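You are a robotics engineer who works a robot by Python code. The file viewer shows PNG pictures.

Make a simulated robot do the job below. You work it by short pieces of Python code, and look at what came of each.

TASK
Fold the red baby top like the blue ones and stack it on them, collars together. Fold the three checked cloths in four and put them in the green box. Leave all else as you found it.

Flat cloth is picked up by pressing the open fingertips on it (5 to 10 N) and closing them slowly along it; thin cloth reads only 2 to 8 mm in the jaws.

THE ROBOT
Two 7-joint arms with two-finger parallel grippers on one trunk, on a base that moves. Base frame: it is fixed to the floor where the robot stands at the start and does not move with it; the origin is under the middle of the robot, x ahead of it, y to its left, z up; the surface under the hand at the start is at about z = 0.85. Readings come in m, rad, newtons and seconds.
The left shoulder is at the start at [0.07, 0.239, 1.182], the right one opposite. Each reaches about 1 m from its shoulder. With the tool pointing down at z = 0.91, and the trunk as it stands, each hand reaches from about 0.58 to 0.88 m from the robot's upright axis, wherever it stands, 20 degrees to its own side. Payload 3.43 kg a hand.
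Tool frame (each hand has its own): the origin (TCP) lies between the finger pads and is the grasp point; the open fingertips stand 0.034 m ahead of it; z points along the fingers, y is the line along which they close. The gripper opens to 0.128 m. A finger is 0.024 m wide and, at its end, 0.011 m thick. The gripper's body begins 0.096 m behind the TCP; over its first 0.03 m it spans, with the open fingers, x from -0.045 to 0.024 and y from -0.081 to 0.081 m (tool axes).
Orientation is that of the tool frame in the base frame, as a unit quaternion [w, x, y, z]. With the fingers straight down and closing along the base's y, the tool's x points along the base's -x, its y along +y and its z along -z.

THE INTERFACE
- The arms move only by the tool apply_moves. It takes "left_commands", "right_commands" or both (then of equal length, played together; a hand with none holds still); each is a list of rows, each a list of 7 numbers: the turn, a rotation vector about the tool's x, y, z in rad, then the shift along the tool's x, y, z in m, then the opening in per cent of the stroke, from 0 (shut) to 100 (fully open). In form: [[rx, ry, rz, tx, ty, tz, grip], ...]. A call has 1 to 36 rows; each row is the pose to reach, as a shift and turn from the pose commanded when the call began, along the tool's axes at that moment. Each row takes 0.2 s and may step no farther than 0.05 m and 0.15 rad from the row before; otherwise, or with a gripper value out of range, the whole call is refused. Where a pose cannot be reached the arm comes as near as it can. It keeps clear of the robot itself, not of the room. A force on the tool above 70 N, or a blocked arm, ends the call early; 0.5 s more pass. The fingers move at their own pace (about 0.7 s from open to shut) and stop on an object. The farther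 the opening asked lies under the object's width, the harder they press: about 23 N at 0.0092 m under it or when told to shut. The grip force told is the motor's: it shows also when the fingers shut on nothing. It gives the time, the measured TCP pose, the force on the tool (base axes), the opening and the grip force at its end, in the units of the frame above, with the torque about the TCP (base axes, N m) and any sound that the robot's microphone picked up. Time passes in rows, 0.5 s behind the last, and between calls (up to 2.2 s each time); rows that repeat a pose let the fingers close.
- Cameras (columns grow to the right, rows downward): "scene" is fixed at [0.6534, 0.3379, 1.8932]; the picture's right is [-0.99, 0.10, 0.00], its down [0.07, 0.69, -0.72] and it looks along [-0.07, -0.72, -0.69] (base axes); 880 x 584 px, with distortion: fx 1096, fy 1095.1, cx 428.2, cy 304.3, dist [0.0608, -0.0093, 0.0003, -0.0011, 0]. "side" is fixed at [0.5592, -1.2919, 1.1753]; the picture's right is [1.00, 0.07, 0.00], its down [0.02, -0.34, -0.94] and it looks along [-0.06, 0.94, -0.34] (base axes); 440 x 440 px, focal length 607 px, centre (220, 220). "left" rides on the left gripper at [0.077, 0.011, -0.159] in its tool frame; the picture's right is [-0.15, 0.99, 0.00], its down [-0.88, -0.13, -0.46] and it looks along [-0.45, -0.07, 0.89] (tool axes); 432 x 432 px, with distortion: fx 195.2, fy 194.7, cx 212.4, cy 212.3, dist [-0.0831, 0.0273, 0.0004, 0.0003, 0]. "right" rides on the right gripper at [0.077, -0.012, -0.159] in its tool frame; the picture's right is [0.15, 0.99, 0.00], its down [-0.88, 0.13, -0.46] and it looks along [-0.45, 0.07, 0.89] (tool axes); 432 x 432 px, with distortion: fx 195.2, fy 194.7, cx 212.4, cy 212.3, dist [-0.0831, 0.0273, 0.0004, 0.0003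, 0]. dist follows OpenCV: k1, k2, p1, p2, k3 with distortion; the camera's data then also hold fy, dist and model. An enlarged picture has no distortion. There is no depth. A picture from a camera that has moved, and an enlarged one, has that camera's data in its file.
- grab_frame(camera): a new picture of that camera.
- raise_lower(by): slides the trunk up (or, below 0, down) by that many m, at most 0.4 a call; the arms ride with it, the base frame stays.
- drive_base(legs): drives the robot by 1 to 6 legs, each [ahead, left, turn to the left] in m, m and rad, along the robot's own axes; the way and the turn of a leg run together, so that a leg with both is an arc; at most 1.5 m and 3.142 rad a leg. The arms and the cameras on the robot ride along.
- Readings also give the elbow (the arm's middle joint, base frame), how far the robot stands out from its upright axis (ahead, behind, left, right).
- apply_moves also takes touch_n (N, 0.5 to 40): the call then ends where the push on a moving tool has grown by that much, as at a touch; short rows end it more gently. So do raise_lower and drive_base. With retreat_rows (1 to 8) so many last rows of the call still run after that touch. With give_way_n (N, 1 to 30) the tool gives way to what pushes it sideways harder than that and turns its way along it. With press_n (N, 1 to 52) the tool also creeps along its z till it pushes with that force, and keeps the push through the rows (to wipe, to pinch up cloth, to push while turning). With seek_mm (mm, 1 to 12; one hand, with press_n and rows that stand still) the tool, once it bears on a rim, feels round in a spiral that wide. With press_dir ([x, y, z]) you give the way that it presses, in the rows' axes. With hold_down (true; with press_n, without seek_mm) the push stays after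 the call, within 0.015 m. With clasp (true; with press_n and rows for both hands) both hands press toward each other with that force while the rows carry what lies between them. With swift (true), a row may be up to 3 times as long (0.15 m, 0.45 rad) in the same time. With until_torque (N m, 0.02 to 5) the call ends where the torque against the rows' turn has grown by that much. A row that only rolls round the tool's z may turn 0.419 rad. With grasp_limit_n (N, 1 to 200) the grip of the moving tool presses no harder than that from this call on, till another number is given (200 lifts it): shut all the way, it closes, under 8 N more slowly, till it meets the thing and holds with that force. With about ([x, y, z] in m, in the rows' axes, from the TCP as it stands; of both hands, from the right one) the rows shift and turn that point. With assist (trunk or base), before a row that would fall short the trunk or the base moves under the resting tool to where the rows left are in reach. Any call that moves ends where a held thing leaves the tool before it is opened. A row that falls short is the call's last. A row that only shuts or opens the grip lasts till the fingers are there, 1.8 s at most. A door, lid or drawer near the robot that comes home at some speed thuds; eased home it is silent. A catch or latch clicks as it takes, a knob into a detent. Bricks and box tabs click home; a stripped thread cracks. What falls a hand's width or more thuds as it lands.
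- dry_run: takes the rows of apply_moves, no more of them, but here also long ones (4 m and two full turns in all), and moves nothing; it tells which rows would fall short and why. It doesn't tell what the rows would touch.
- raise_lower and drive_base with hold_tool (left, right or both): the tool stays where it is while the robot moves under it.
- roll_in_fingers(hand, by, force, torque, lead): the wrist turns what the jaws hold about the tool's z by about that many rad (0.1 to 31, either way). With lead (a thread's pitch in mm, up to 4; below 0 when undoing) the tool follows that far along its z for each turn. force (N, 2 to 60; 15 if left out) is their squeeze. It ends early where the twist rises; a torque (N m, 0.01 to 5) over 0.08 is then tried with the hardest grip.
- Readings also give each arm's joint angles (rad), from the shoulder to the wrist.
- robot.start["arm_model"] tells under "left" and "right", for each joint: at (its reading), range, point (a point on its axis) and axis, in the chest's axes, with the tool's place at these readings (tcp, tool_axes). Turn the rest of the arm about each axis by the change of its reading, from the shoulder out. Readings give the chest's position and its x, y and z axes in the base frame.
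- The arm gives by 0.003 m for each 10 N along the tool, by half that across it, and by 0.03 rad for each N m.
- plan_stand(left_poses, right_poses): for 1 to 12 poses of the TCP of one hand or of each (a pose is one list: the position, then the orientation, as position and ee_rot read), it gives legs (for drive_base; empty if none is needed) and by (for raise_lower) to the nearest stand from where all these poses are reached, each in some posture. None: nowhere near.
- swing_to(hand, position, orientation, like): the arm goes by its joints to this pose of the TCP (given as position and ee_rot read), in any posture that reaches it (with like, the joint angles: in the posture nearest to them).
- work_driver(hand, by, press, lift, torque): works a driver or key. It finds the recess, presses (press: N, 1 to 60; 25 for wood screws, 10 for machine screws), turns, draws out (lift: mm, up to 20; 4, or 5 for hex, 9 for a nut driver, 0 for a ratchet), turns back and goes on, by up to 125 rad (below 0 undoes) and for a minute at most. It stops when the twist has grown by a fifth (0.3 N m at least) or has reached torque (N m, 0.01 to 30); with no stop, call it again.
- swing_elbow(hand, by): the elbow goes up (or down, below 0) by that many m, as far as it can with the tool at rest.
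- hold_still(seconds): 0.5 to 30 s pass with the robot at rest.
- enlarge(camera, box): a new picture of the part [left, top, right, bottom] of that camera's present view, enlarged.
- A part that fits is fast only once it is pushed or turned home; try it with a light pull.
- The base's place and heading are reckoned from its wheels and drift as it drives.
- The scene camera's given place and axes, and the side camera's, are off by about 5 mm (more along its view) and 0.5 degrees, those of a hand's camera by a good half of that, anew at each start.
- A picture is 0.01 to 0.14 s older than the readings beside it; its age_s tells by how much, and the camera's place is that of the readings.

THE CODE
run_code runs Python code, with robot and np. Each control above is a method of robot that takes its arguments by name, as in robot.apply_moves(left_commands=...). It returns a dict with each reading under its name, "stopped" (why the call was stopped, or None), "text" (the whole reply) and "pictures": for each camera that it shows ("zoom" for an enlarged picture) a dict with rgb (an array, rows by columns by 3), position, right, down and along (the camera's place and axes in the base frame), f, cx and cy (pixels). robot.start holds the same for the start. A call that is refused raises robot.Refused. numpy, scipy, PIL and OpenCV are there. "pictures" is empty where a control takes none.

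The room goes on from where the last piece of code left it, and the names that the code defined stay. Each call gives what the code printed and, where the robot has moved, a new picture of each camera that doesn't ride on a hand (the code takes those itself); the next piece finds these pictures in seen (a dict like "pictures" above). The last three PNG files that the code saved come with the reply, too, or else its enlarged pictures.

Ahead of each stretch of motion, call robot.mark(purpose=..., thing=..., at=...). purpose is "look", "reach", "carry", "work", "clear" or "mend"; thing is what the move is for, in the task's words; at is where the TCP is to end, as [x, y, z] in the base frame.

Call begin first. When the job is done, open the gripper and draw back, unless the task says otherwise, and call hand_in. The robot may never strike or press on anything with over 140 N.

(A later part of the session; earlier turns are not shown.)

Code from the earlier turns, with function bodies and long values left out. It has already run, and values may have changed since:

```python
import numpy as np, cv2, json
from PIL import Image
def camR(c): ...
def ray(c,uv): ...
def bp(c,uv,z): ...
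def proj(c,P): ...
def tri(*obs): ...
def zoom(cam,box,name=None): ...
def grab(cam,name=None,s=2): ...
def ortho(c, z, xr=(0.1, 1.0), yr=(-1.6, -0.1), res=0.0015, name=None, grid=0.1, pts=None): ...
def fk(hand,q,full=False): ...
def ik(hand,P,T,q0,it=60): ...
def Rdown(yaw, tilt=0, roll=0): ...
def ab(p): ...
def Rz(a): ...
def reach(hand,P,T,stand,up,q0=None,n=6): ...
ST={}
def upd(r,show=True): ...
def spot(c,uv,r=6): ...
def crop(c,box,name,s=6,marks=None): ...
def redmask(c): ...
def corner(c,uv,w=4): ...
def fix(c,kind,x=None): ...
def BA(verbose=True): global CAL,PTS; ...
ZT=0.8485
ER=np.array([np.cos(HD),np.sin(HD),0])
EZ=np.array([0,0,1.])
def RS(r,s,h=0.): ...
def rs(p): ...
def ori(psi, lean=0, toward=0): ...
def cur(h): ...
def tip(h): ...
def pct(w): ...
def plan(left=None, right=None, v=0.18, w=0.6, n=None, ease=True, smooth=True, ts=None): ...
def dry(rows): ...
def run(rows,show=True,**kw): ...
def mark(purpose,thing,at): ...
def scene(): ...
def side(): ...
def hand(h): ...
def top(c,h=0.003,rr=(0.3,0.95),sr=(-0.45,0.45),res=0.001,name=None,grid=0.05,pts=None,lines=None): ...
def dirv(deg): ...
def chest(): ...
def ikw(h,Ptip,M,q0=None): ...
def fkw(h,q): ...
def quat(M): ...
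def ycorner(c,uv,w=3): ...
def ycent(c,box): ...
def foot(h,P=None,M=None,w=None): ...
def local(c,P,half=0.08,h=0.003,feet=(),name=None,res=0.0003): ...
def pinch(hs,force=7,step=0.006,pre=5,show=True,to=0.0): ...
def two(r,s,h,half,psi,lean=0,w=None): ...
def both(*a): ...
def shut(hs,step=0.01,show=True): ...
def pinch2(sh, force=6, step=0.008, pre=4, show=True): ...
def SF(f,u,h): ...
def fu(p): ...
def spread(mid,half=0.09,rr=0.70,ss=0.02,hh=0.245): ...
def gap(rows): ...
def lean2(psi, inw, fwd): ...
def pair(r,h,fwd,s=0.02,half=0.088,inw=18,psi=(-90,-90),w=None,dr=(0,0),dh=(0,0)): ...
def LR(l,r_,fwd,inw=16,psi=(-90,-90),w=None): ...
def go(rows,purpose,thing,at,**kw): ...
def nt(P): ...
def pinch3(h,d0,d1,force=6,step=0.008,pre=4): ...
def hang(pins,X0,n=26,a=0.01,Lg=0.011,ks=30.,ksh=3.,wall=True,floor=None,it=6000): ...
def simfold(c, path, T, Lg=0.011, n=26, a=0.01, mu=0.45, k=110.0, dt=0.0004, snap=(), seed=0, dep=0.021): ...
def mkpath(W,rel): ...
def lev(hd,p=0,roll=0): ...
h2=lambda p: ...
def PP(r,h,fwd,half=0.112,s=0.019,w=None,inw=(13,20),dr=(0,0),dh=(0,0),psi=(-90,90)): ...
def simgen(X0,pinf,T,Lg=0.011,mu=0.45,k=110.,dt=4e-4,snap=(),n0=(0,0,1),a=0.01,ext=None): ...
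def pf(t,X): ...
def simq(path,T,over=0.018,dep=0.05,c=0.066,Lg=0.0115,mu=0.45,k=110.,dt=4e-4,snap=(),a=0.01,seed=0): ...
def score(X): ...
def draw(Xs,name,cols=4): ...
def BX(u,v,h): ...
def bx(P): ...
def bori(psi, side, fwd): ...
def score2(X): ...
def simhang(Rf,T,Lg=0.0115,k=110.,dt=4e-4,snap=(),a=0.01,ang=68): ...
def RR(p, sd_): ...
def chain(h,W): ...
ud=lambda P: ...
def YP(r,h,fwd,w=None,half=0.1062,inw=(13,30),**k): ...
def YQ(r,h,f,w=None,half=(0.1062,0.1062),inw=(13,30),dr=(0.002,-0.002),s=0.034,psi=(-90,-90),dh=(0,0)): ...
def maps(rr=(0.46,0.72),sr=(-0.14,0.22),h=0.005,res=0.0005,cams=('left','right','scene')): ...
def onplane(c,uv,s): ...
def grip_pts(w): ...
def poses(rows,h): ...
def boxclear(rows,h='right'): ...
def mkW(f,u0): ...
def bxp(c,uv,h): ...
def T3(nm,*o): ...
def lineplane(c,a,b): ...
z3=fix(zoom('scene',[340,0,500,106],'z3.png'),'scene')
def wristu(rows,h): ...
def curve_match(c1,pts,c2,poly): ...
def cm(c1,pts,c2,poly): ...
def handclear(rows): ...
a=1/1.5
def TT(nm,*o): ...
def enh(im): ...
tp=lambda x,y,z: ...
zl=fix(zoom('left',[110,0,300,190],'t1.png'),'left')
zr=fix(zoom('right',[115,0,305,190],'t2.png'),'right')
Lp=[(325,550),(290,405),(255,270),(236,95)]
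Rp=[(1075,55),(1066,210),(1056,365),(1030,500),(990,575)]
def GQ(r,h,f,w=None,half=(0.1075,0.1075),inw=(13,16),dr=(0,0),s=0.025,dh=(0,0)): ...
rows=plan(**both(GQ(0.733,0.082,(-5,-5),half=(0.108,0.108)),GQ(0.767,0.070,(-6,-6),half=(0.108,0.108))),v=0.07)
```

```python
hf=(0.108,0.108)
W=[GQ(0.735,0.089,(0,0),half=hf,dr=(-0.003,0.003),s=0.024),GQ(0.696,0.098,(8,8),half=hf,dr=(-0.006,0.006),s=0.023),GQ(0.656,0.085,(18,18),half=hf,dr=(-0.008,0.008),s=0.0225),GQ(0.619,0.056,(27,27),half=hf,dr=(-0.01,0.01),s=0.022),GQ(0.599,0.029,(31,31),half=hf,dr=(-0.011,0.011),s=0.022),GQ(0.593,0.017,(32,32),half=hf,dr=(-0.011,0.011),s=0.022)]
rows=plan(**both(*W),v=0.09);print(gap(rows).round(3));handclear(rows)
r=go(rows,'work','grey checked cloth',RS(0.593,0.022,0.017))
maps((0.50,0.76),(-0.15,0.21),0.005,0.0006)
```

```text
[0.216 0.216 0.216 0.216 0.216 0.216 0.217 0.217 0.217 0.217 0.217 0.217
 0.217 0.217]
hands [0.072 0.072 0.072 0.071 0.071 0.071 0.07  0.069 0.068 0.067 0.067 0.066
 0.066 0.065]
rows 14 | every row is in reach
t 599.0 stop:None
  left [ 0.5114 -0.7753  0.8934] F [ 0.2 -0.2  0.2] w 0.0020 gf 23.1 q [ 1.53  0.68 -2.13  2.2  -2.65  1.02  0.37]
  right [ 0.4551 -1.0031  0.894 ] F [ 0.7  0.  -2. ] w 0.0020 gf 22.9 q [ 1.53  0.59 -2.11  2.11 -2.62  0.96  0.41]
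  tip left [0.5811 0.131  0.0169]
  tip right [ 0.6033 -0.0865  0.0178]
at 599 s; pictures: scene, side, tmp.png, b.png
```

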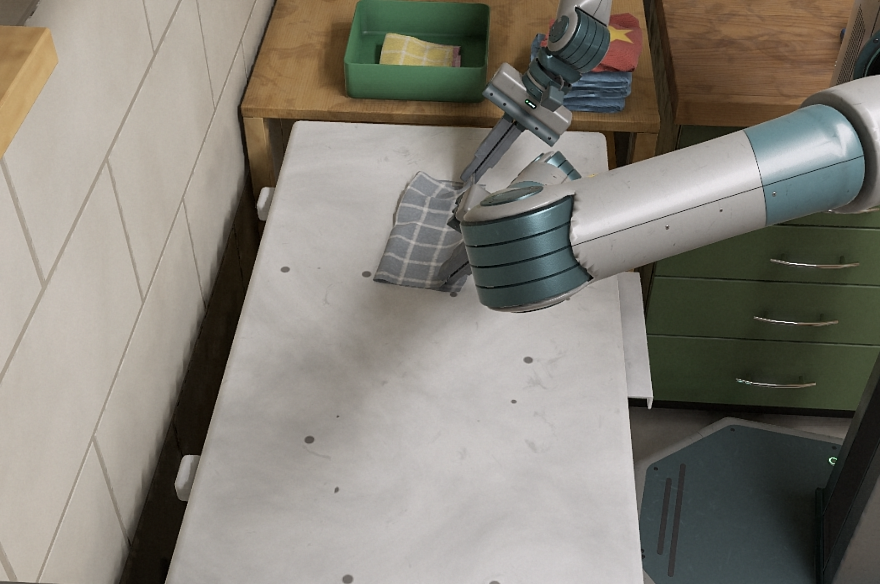

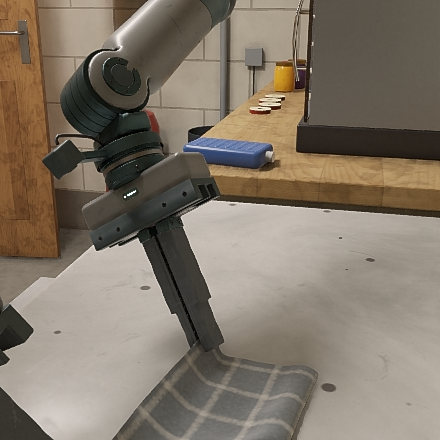

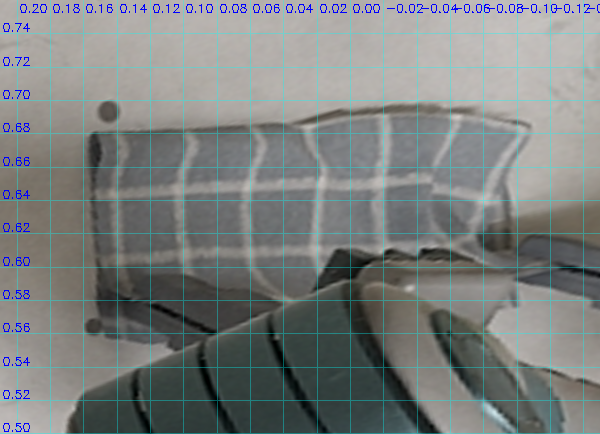

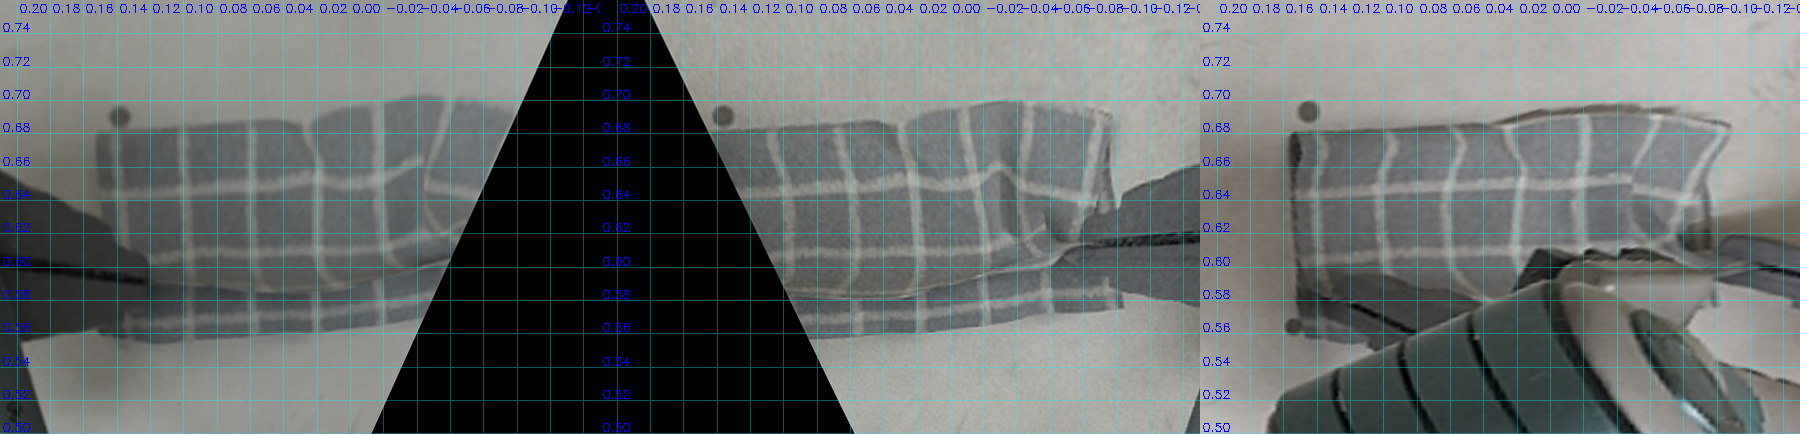

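```python
a1=GQ(0.589,0.021,(30,30),w=0.018,half=(0.109,0.110),dr=(-0.011,0.010),s=0.022);b1=GQ(0.556,0.045,(24,24),w=0.02,half=(0.112,0.116),dr=(-0.011,0.010),s=0.022)
rows=plan(left=[a1[0],b1[0],(RS(0.59,0.095,0.085),lean2(-46,-6,10),0.035),(RS(0.672,0.023,0.062),ori(4),0.05)],
          right=[a1[1],b1[1],(RS(0.54,-0.125,0.09),lean2(112,10,20),0.035),(RS(0.52,-0.125,0.11),lean2(135,3,18),0.05)],ts=[0.55,0.6,1.3,1.45])
handclear(rows)
r=go(rows,'clear','grey checked cloth',RS(0.672,0.023,0.062))
maps((0.50,0.76),(-0.15,0.21),0.005,0.0006)
zs=fix(zoom('scene',[340,150,560,310],'z2.png'),'scene')
```

```text
hands [0.067 0.068 0.068 0.07  0.074 0.078 0.074 0.067 0.057 0.061 0.086 0.089
 0.089 0.094 0.092 0.089 0.08  0.068 0.074 0.08  0.083]
rows 21 | every row is in reach
t 604.5 stop:None
  left [ 0.5765 -0.921   0.9446] F [ 0.8  0.  -0.7] w 0.0491 gf 0.1 q [ 1.6   0.21 -1.89  1.34 -1.47  1.27  1.18]
  right [ 0.3726 -1.0071  0.9904] F [ 0.4 -0.5 -2. ] w 0.0507 gf 0.0 q [ 1.92  0.51 -2.22  2.31 -2.02  1.05 -0.44]
  tip left [0.6729 0.0222 0.0621]
  tip right [ 0.5198 -0.1247  0.1097]
at 604 s; pictures: scene, side, tmp.png, b.png, z2.png
```

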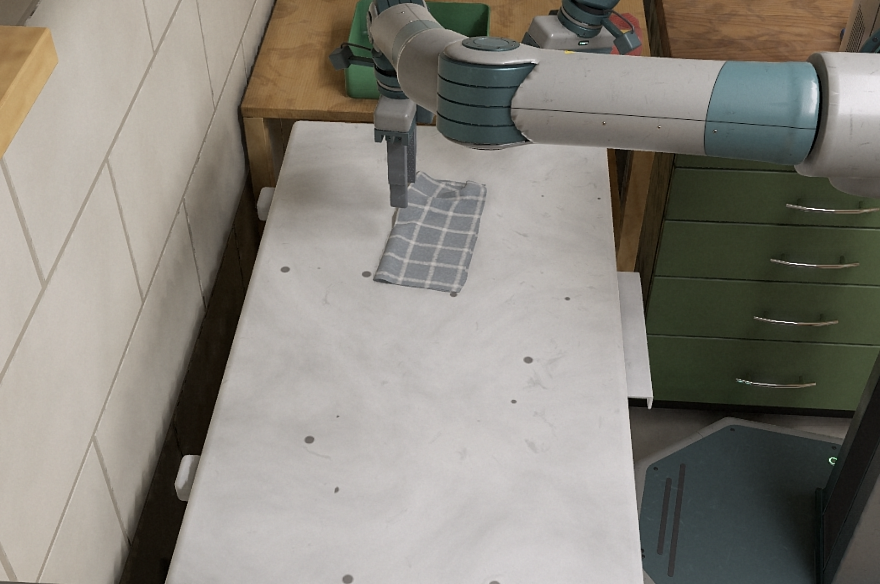

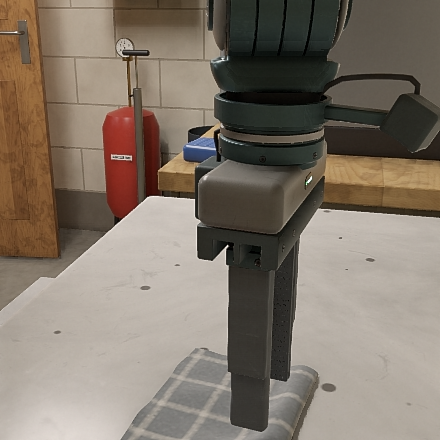

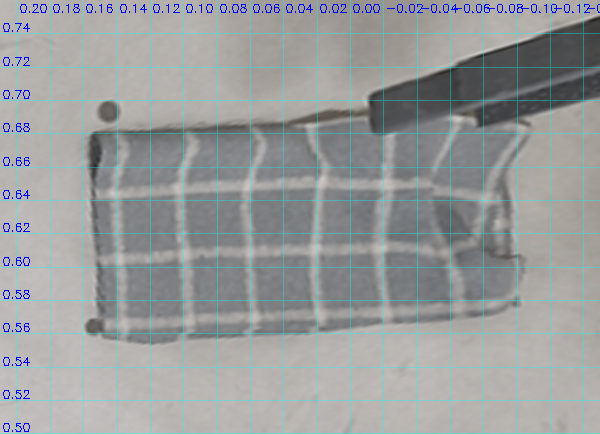

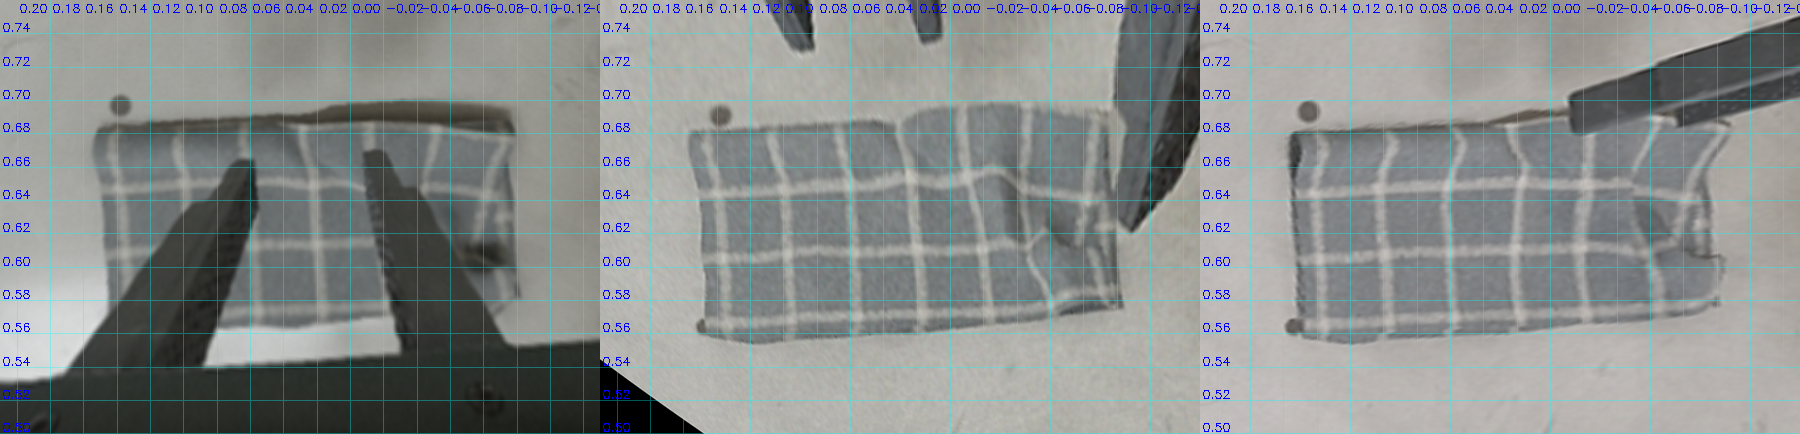

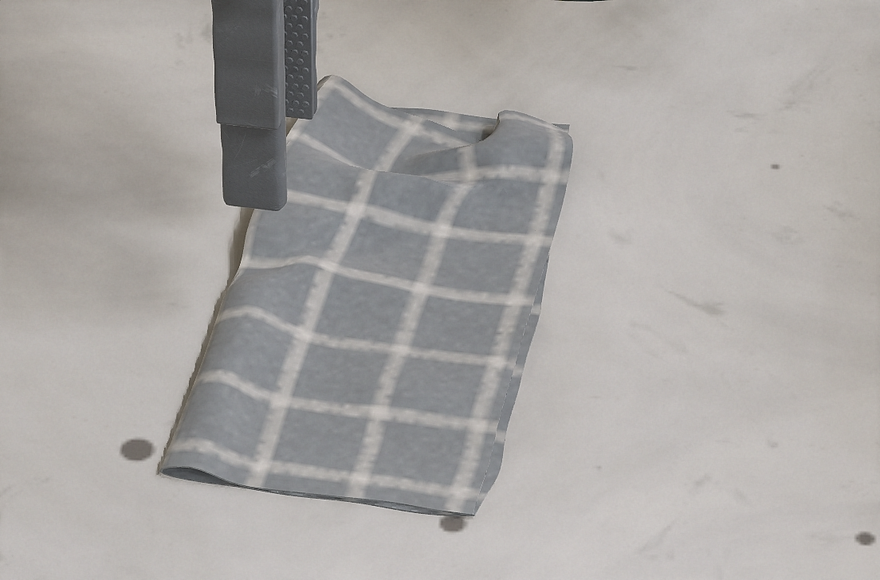

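```python
P0=RS(0.682,0.027,0.0065)
rows=plan(left=[(RS(0.681,0.0265,0.032),ori(3),0.05),(P0,ori(3),0.05)],right=[(RS(0.52,-0.118,0.109),lean2(145,2,19),0.055),(RS(0.52,-0.11,0.107),lean2(155,1,20),0.06)],ts=[0.5,0.6])
r=go(rows,'reach','grey checked cloth',P0)
L=hand('left');im=local(L,tip('left'),0.07,0.003,feet=foot('left'),name='b.png')
```

```text
rows 7 | every row is in reach
t 606.4 stop:None
  left [ 0.5872 -0.9189  0.889 ] F [ 0.6 -0.7 -0.4] w 0.0491 gf 0.0 q [ 1.51  0.19 -1.92  1.25 -1.52  1.22  1.12]
  right [ 0.3775 -0.9912  0.9875] F [ 0.6  0.2 -1.1] w 0.0608 gf 0.0 q [ 1.92  0.43 -2.21  2.3  -2.04  1.09 -0.72]
  tip left [0.6824 0.0279 0.0065]
  tip right [ 0.5199 -0.1093  0.107 ]
at 606 s; pictures: scene, side, tmp.png, b.png
```

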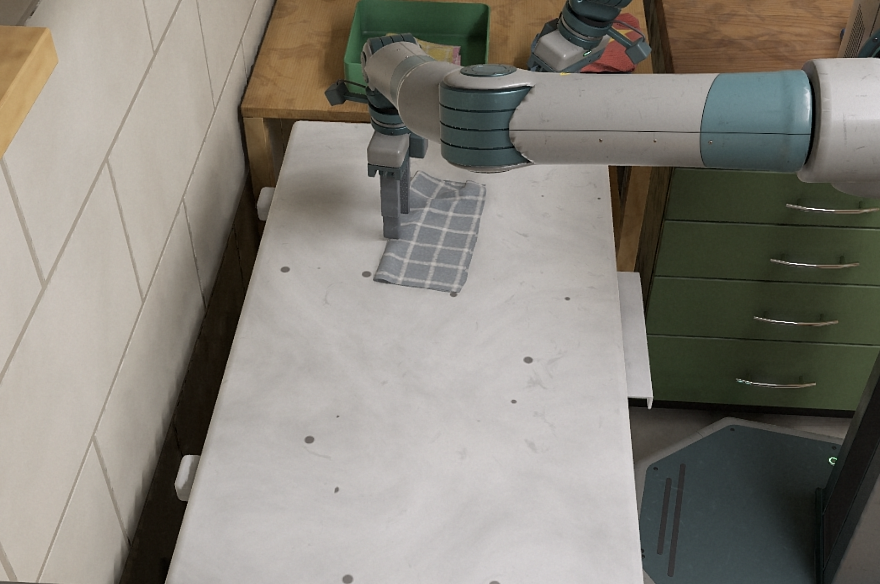

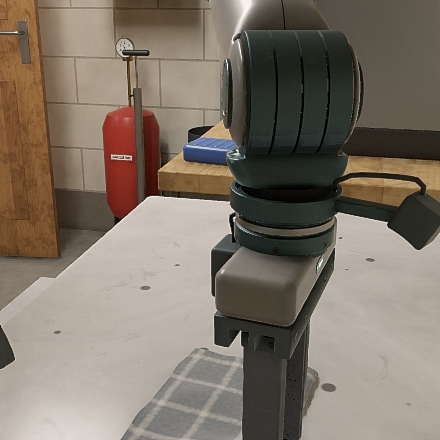

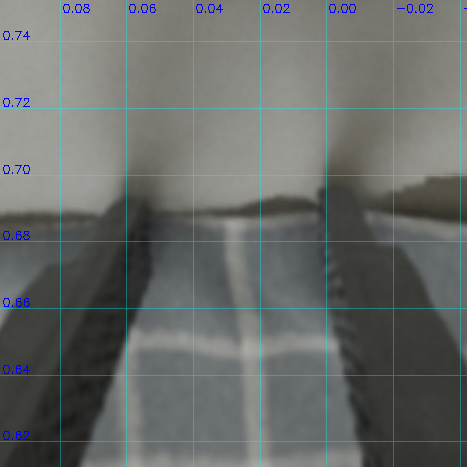

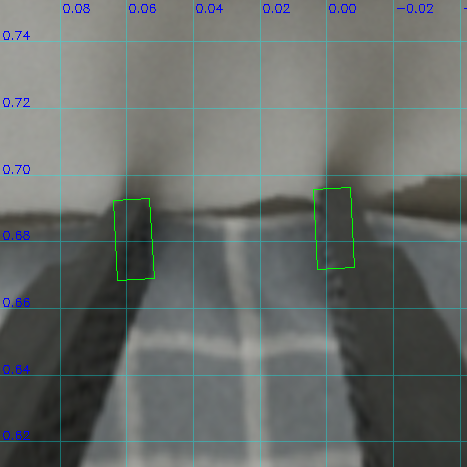

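```python
mark('work','grey checked cloth',RS(0.681,0.028,0.002))
r=pinch2({'left':-0.002*EZ-0.0015*ER},force=7,step=0.008,pre=4)
if ST['left_gripper_width']>0.0022:
    t=rs(tip('left'))
    rows=plan(left=[(RS(t[0]-0.003,t[1],0.024),ori(3,-4,3),0),(RS(t[0]-0.007,t[1],0.045),ori(3,-8,3),0)],
              right=[(RS(0.53,-0.055,0.098),lean2(168,1,25),0.066),(RS(0.548,0.005,0.086),ori(180,30,3),0.07)],ts=[0.8,0.8])
    handclear(rows);r=go(rows,'work','grey checked cloth',RS(t[0]-0.007,t[1],0.045))
    zr=fix(zoom('right',[120,110,310,300],'z1.png'),'right');zs=fix(zoom('scene',[345,160,515,300],'z3.png'),'scene');zd=fix(zoom('side',[110,320,330,440],'z2.png'),'side')
```

```text
t 614.6 stop:None
  left [ 0.5856 -0.9189  0.8855] F [0.2 0.2 6.6] w 0.0051 gf 1.9 q [ 1.51  0.19 -1.91  1.25 -1.52  1.21  1.12]
  right [ 0.3771 -0.9913  0.9876] F [ 0.5 -0.3 -1.5] w 0.0608 gf 0.0 q [ 1.92  0.44 -2.21  2.3  -2.04  1.09 -0.72]
  tip left [0.681  0.0273 0.003 ]
hands [0.098 0.099 0.1   0.102 0.104 0.109 0.112 0.112 0.108 0.106]
rows 10 | every row is in reach
t 617.4 stop:None
  left [ 0.5841 -0.9172  0.9236] F [-0.5  0.4 -1.2] w 0.0020 gf 23.2 q [ 1.53  0.17 -1.85  1.14 -1.37  1.36  0.99]
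  right [ 0.4375 -0.8912  0.9634] F [ 1.1  0.  -1.7] w 0.0698 gf 0.0 q [ 1.86  0.09 -2.22  2.15 -2.19  1.17 -0.87]
  tip left [0.6742 0.0282 0.0414]
  tip right [0.5489 0.0051 0.0854]
at 617 s; pictures: scene, side, z1.png, z3.png, z2.png
```

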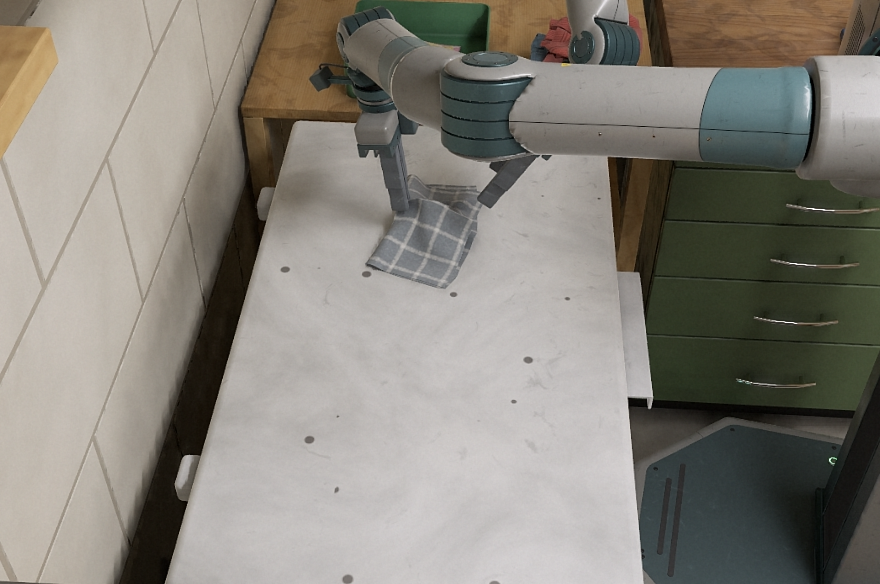

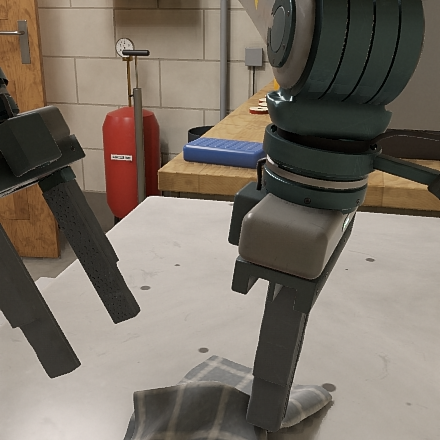

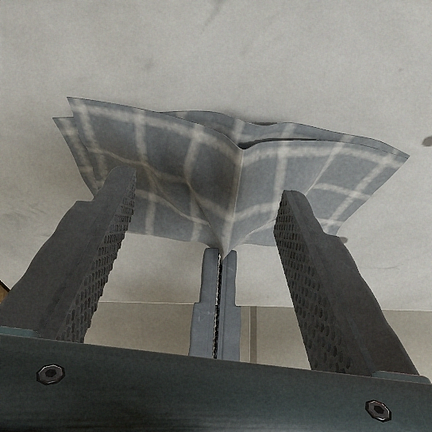

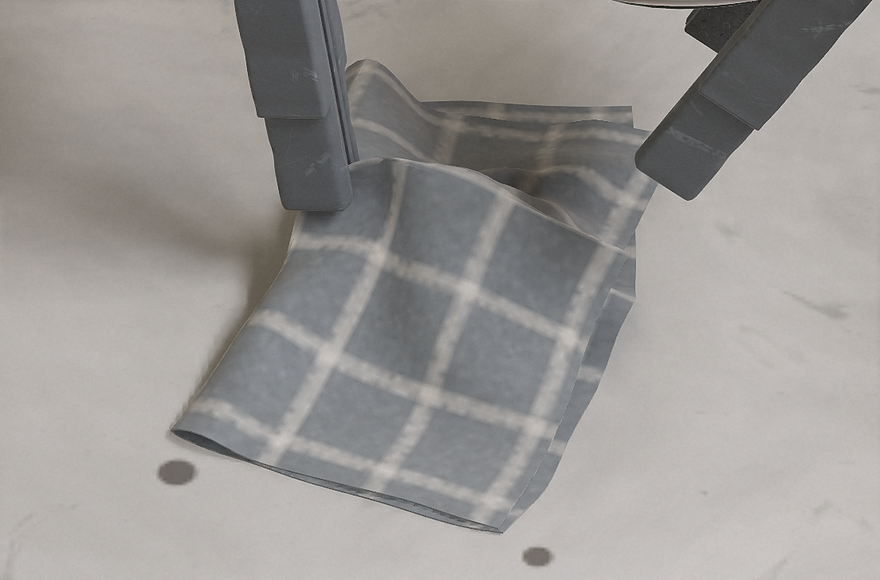

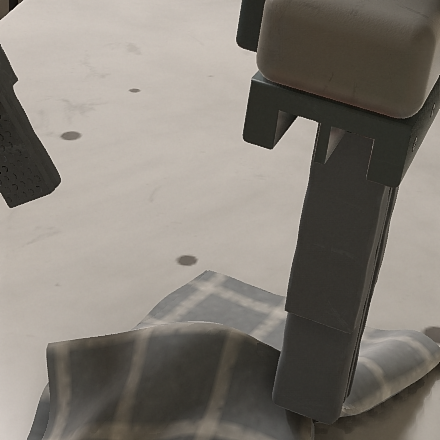

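```python
zr2=fix(zoom('right',[165,125,290,215],'z1.png'),'right');zs2=fix(zoom('scene',[425,180,500,250],'z3.png'),'scene');zl=fix(zoom('left',[100,130,330,300],'z2.png'),'left')
Image.fromarray(enh(zr2['rgb'])).save('b.png')
X=T3('outer near end',(zs,(608,246)),(zd,(49,343)),(zr,(242,150)))
print('side',[onplane(zd,uv,rs(X)[1]).round(4) for uv in [(49,343),(110,335),(160,324),(205,321),(245,333),(280,352)]])
```

```text
outer near end [0.5673 0.0248 0.0344] [0.0035, 0.0025, 0.0019]
side [array([0.5643, 0.0248, 0.0337]), array([0.5922, 0.0248, 0.0454]), array([0.6139, 0.0248, 0.0565]), array([0.6324, 0.0248, 0.063 ]), array([0.6482, 0.0248, 0.0624]), array([0.6618, 0.0248, 0.0583])]
at 617 s; pictures: z3.png, z2.png, b.png
```

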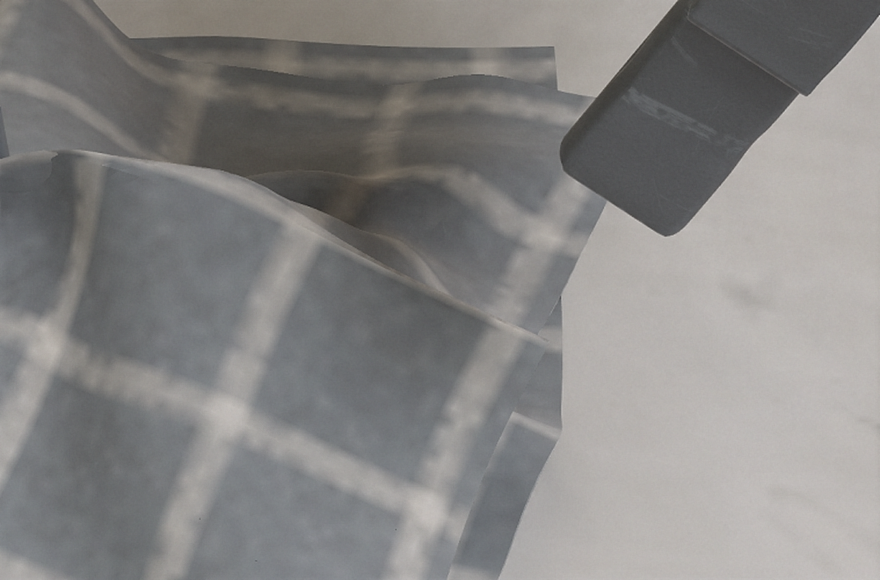

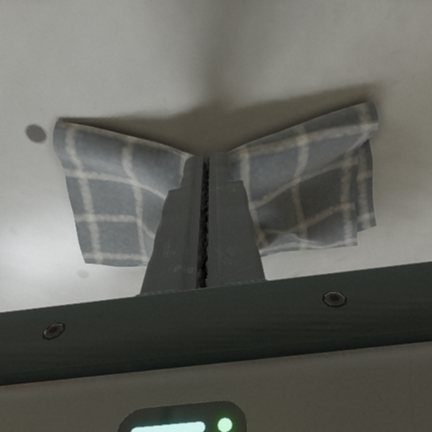

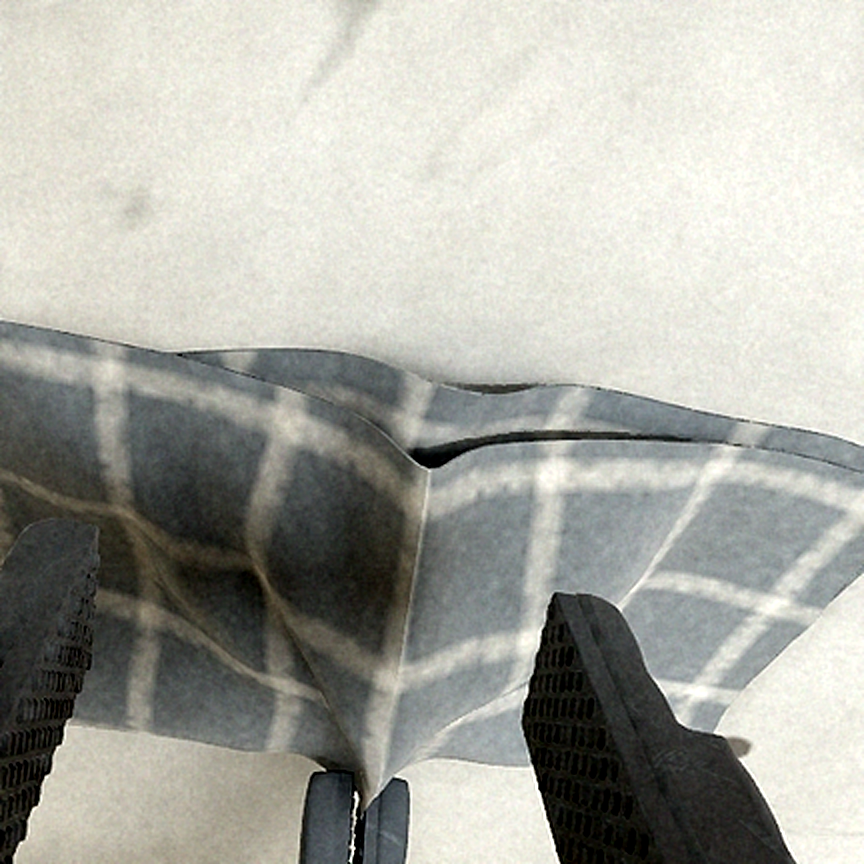

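```python
T3('inner mid line',(zs2,(562,352)),(zr2,(209,188.5)))
T3('inner next line',(zs2,(560,432)),(zr2,(287,194)))
T3('outer mid',(zs2,(546,341)),(zr2,(214,233)))
T3('outer next',(zs2,(513,413)),(zr2,(278,220)))
T3('outer cross',(zs2,(425,505)),(zr2,(275,237)))
print('inner edge');o=cm(zr2,[(120,175),(170,176),(209,188),(250,196),(287,194),(330,202),(375,211)],zs2,[(560,290),(562,352),(562,432),(530,505),(495,580)])
print('right corners',rs(bp(zr,(68,97),ZT+0.004)),rs(bp(zr,(53,118),ZT+0.002)),'left',rs(bp(zr,(409,155),ZT+0.003)))
```

```text
inner mid line [0.5584 0.0204 0.0235] [0.0048, 0.0048]
inner next line [0.5519 0.0483 0.0288] [0.0054, 0.0054]
outer mid [0.5635 0.026  0.0346] [0.0003, 0.0003]
outer next [0.5612 0.048  0.0316] [0.0044, 0.0044]
outer cross [0.578  0.0546 0.0174] [0.0004, 0.0004]
inner edge
(120, 175) [ 0.5686 -0.0123  0.0047] [0.0, 0.0] tool [-0.1656  0.0833  0.2124]
(170, 176) [0.5639 0.0076 0.0066] [0.0001, 0.0001] tool [-0.1459  0.0785  0.2159]
(209, 188) [0.5605 0.023  0.0141] [0.0, 0.0] tool [-0.129   0.0754  0.2129]
(250, 196) [0.5599 0.0392 0.016 ] [0.0, 0.0] tool [-0.1129  0.0747  0.2155]
(287, 194) [0.5631 0.0555 0.0081] [0.0, 0.0] tool [-0.0995  0.0776  0.2277]
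(330, 202) [0.5601 0.0708 0.0154] [0.0018, 0.0018] tool [-0.0828  0.0747  0.2249]
(375, 211) [0.5552 0.0845 0.026 ] [0.0043, 0.0043] tool [-0.0666  0.0701  0.2183]
right corners [ 0.5708 -0.0829  0.004 ] [ 0.5921 -0.0961  0.002 ] left [0.58   0.1437 0.003 ]
at 617 s; pictures: none, as the robot has not moved
```

```python
t=rs(tip('left'));Mg=ori(182,32,2);G=RS(0.640,0.0285,0.0165)
Lh=RS(t[0],t[1],0.056)
rows=plan(right=[(RS(0.603,0.026,0.074),ori(181.5,31.5,2),0.074),(RS(0.632,0.0285,0.040),Mg,0.074),(G,Mg,0.070),(G+0.0005*EZ,Mg,0.036),(G+0.002*EZ,Mg,0.0),(G+0.002*EZ,Mg,0.0)],
          left=[(RS(t[0],t[1],0.050),None,0),(Lh,None,0),(Lh+0.0003*EZ,None,0),(Lh,None,0),(Lh,None,0),(Lh,None,0)],ts=[0.8,0.55,0.5,0.55,0.65,0.3])
handclear(rows)
r=go(rows,'reach','grey checked cloth',G)
zr=fix(zoom('right',[120,90,320,290],'z1.png'),'right');zs=fix(zoom('scene',[345,160,515,300],'z3.png'),'scene');zd=fix(zoom('side',[110,300,330,440],'z2.png'),'side')
```

```text
hands [0.099 0.088 0.075 0.064 0.056 0.047 0.035 0.034 0.036 0.037 0.035 0.032
 0.03  0.029 0.028 0.028 0.028 0.028 0.028]
rows 19 | every row is in reach
t 627.7 stop:None
  left [ 0.5843 -0.9176  0.9386] F [-0.1 -0.3 -0.5] w 0.0020 gf 23.0 q [ 1.55  0.17 -1.84  1.16 -1.36  1.38  0.99]
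  right [ 0.5299 -0.8996  0.8964] F [ 1.2 -0.4 -1.6] w 0.0031 gf 8.1 q [ 1.7   0.06 -2.24  1.82 -2.26  1.07 -1.09]
  tip left [0.6745 0.0279 0.0564]
  tip right [0.6401 0.0278 0.0192]
at 628 s; pictures: scene, side, z1.png, z3.png, z2.png
```

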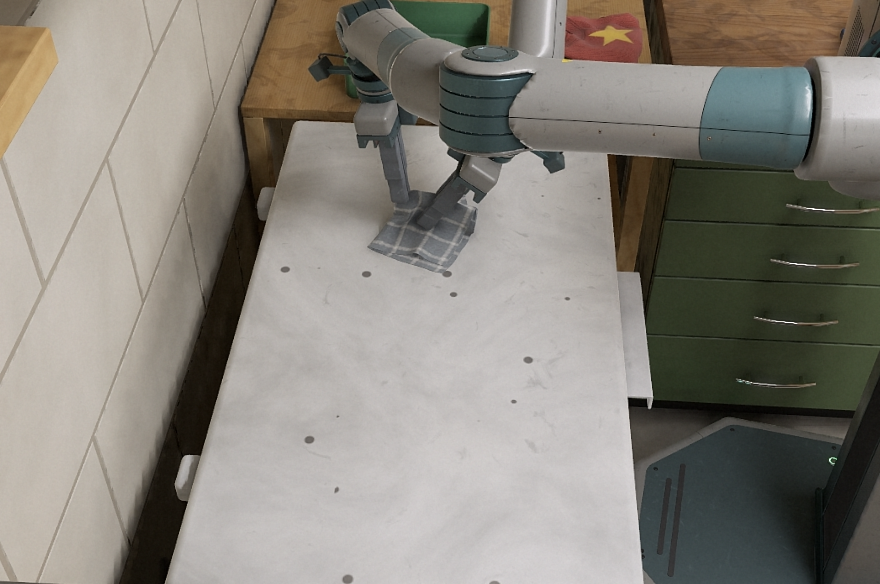

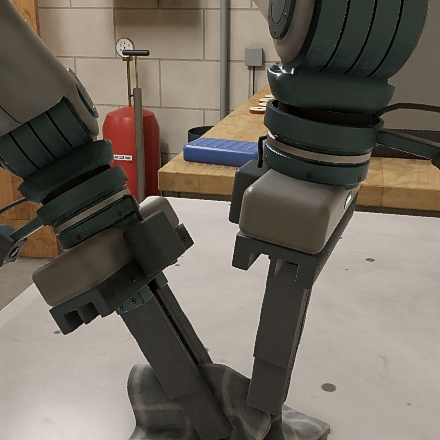

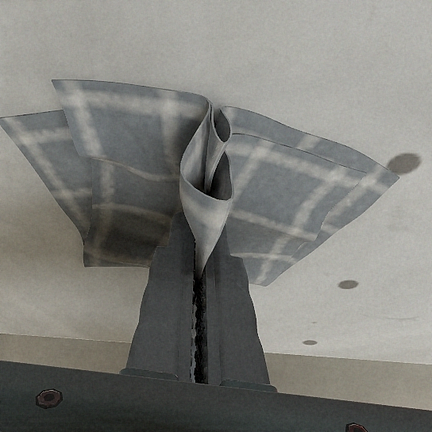

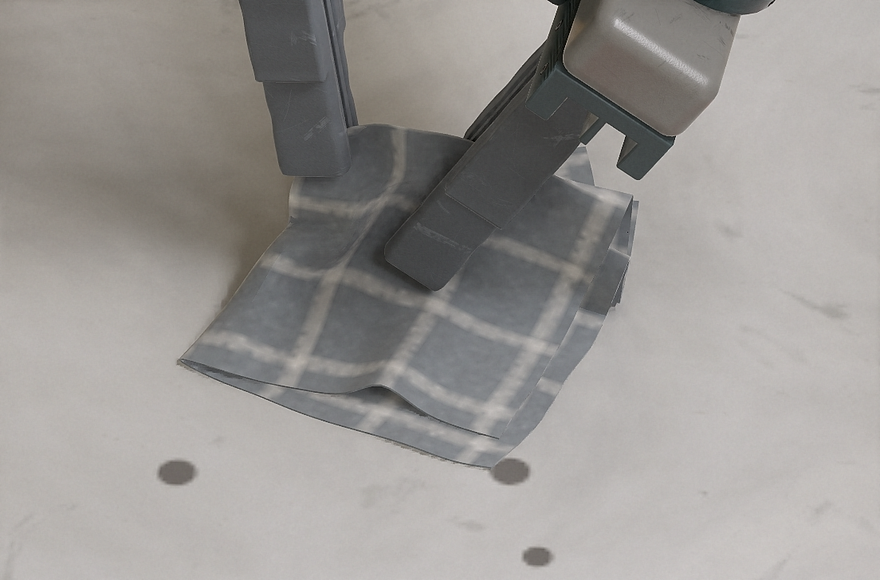

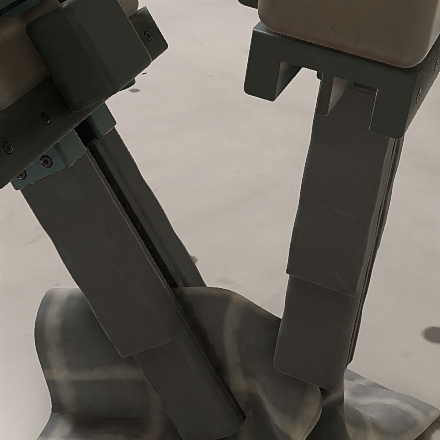

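```python
t=rs(tip('left'));g=rs(tip('right'))
rows=plan(left=[(RS(t[0]+0.001,t[1],t[2]+0.004),None,0.016),(RS(t[0]+0.012,t[1]+0.004,0.100),None,0.02),(RS(0.685,0.13,0.14),lean2(2,0,-4),0.03),(RS(0.57,0.28,0.155),lean2(0,0,6),0.05),(RS(0.46,0.34,0.155),lean2(0,0,14),0.07)],
          right=[(RS(g[0],g[1],g[2]+0.0005),Mg,0),(RS(g[0],g[1],g[2]+0.004),Mg,0),(RS(g[0],g[1],g[2]+0.035),Mg,0),(RS(0.645,0.01,0.135),ori(183,30,3),0),(RS(0.675,-0.10,0.19),ori(186,27,6),0)],ts=[0.5,0.6,0.8,1.2,1.1])
handclear(rows)
r=go(rows,'carry','grey checked cloth',RS(0.675,-0.10,0.19))
Rr_=hand('right');S=scene()
zr=fix(zoom('right',[150,80,280,210],'z1.png'),'right');zs=fix(zoom('scene',[310,0,530,146],'z3.png'),'scene');zd=fix(zoom('side',[20,160,320,440],'z2.png'),'side')
```

```text
hands [0.028 0.029 0.03  0.034 0.041 0.052 0.061 0.067 0.07  0.071 0.062 0.052
 0.029 0.042 0.071 0.097 0.121 0.149 0.182 0.22  0.261 0.296 0.313]
rows 23 | every row is in reach
t 633.7 stop:None
  left [ 0.472  -0.5486  1.0374] F [-0.2 -0.3 -1.5] w 0.0683 gf 0.1 q [ 1.84  1.24 -1.92  2.44 -1.82  1.36  1.23]
  right [ 0.523  -1.0334  1.0695] F [ 0.7  0.1 -2.1] w 0.0027 gf 7.5 q [ 2.04  0.42 -2.2   1.93 -1.83  0.94 -1.64]
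  tip left [0.4589 0.3392 0.1559]
  tip right [ 0.6752 -0.1     0.1907]
at 634 s; pictures: scene, side, z1.png, z3.png, z2.png
```

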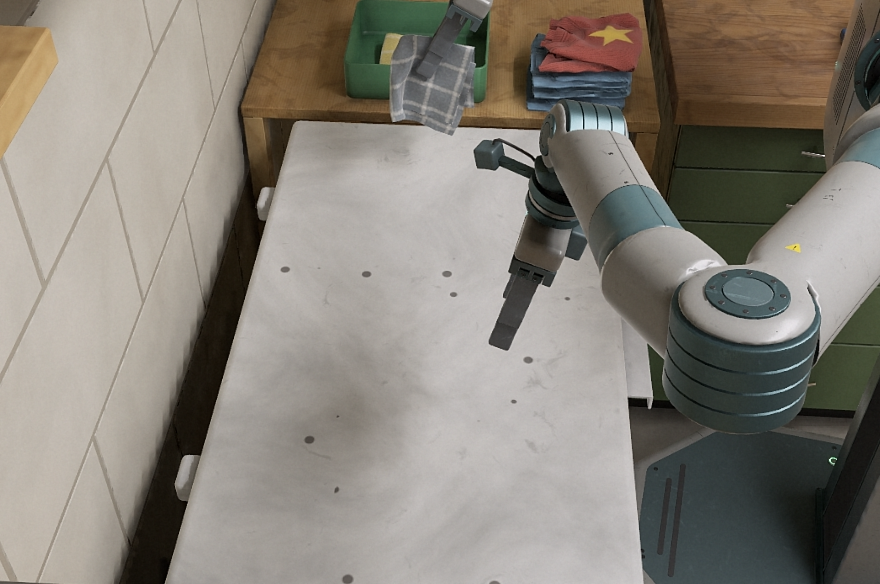

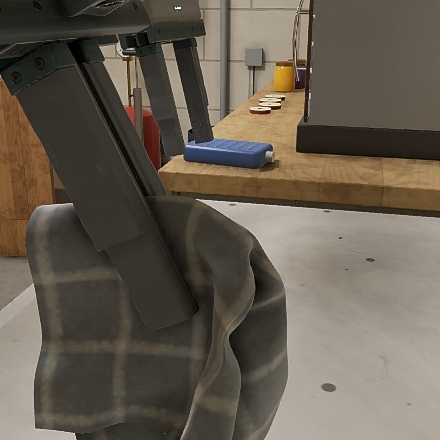

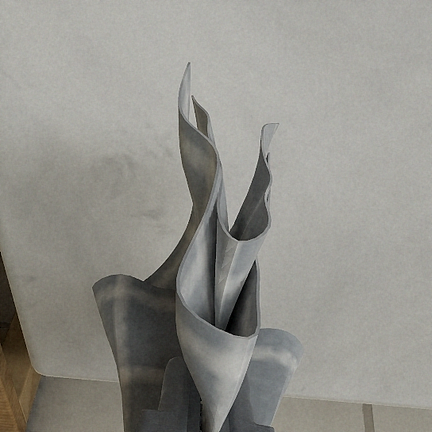

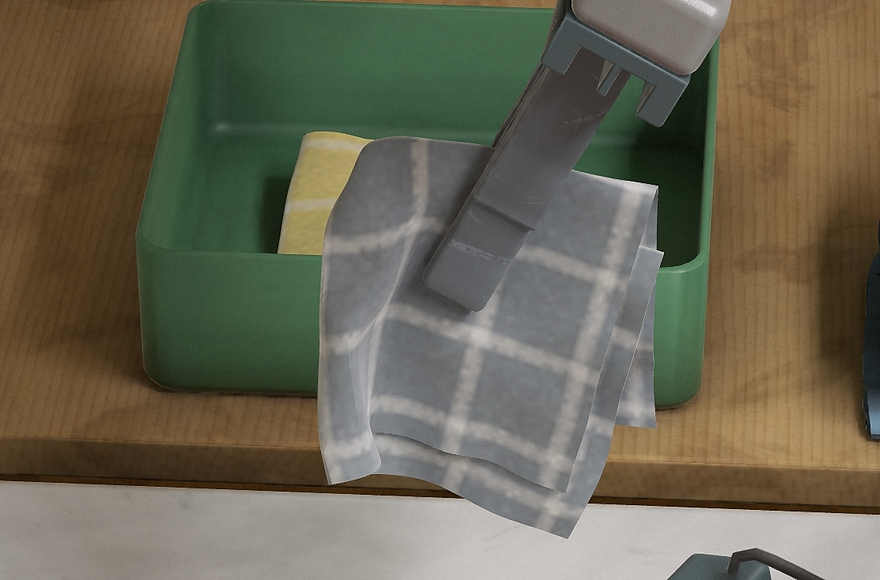

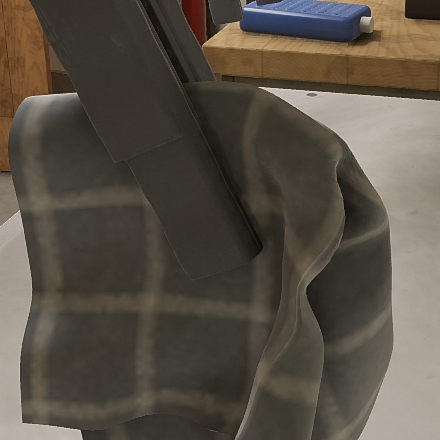

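```python
p,M=cur('right');T=tip('right')
def T4(nm,*o):
    X,e=tri(*o);print(nm,(rs(X)-rs(T)).round(4),e);return X
T4('outer ridge near',(zs,(657,186)),(zr,(240,337)))
T4('inner ridge near',(zs,(662,252)),(zr,(245,240)))
T4('+s inner corner',(zs,(569,538)),(zr,(278,124)))
T4('+s outer corner',(zs,(566,490)),(zr,(268,158)))
T4('-s outer corner',(zs,(654,428)),(zr,(189,63)),(zd,(21,423)))
T4('+s far bottom',(zs,(330,485)),(zr,(303,345)))
T4('+s far bottom b',(zs,(380,472)),(zr,(290,332)))
zb=fix(zoom('right',[0,60,140,200],'z1.png'),'right')
Image.fromarray(enh(zb['rgb'])).save('b.png')
```

```text
outer ridge near [-0.0733 -0.0048  0.0481] [0.0004, 0.0004]
inner ridge near [-0.0758 -0.0056  0.0211] [0.0003, 0.0003]
+s inner corner [-0.0468  0.0113 -0.0954] [0.0012, 0.0012]
+s outer corner [-0.0444  0.0087 -0.0757] [0.0016, 0.0016]
-s outer corner [-0.0703 -0.0257 -0.0672] [0.0007, 0.001, 0.0006]
+s far bottom [ 0.0322  0.0487 -0.0636] [0.0021, 0.0021]
+s far bottom b [ 0.0181  0.039  -0.059 ] [0.0011, 0.0011]
at 634 s; pictures: z1.png, b.png
```

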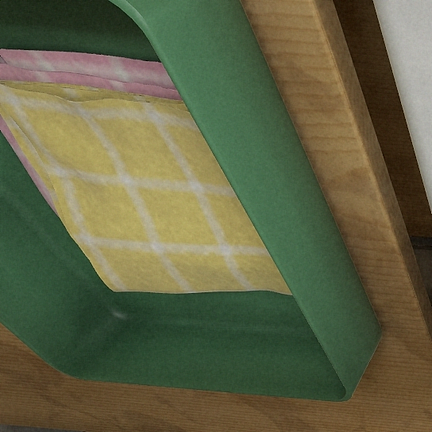

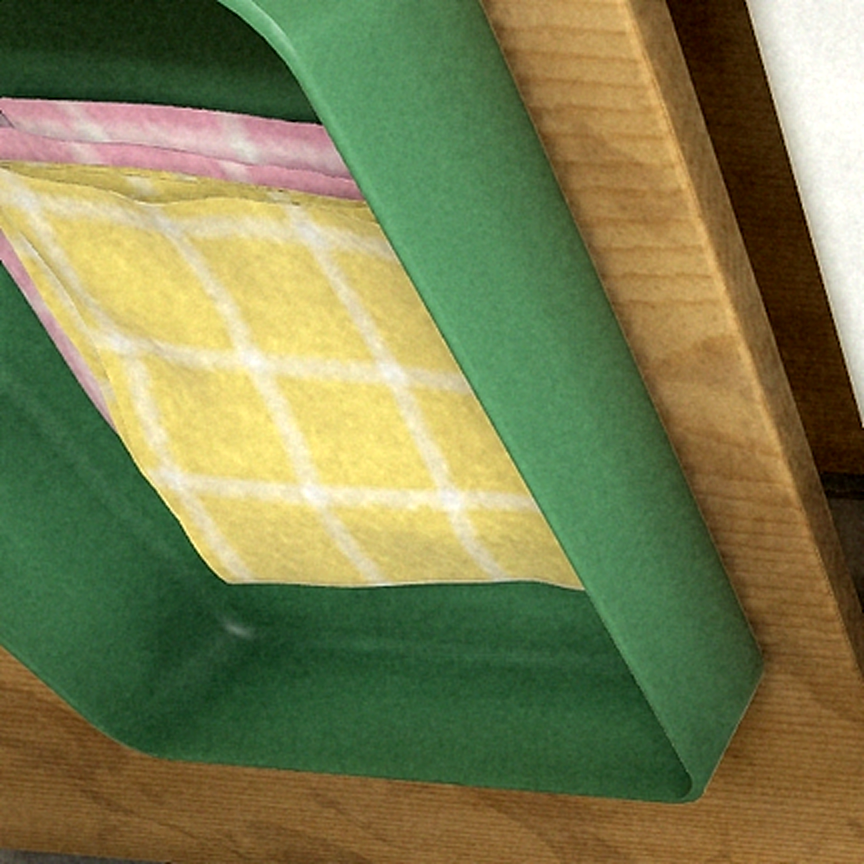

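```python
for a_,b_ in [((172,480),(372,208)),((315,492),(352,290)),((252,360),(470,320)),((128,345),(483,258)),((30,205),(598,275))]:
    X,e=tri((zb,(a_[0]/2,a_[1]/2)),(z3,b_));print(bx(X).round(4),e)
W=[(BX(0.0,0.13,0.197),bori(174,-3,22),0),(BX(0.035,-0.04,0.197),bori(169,-12,17),0),(BX(0.048,-0.150,0.183),bori(167,-22,15),0),(BX(0.048,-0.165,0.135),bori(167,-27,15),0),(BX(0.040,-0.115,0.108),bori(169,-33,15),0),(BX(0.030,-0.058,0.092),bori(172,-38,16),0),(BX(0.024,-0.012,0.072),bori(175,-40,17),0),(BX(0.021,0.022,0.050),bori(177,-40,17),0)]
rows=plan(right=W,ts=[0.95,0.85,0.7,0.45,0.6,0.65,0.6,0.6]);boxclear(rows);d=dry(rows)
T_,Mi,w=poses(rows,'right');print(rs(T_[-1]+np.array([[x,y,z] for x in (.066,.11) for y in (-.035,.012) for z in (-.19,-.23)])@Mi[-1].T).round(3))
```

```text
[ 0.0252 -0.0419  0.0356] [0.0002, 0.0002]
[ 0.0283 -0.0013  0.0301] [0.0004, 0.0004]
[-0.0097 -0.0004  0.0214] [0.0003, 0.0003]
[-0.0113 -0.0354  0.0229] [0.0001, 0.0001]
[-0.0483 -0.0339  0.0203] [0.0009, 0.0009]
box [0.216 0.191 0.164 0.141 0.125 0.12  0.121 0.133 0.146 0.133 0.122 0.112
 0.109 0.102 0.083 0.07  0.054 0.035 0.025 0.028 0.033 0.043 0.055 0.048
 0.044 0.045 0.044 0.034 0.029]
stack 0.021
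rows 29 | every row is in reach
[[ 0.648 -0.321  0.194]
 [ 0.632 -0.299  0.224]
 [ 0.643 -0.285  0.165]
 [ 0.627 -0.263  0.194]
 [ 0.608 -0.335  0.183]
 [ 0.592 -0.313  0.212]
 [ 0.603 -0.299  0.153]
 [ 0.587 -0.277  0.183]]
at 634 s; pictures: scene, side
```

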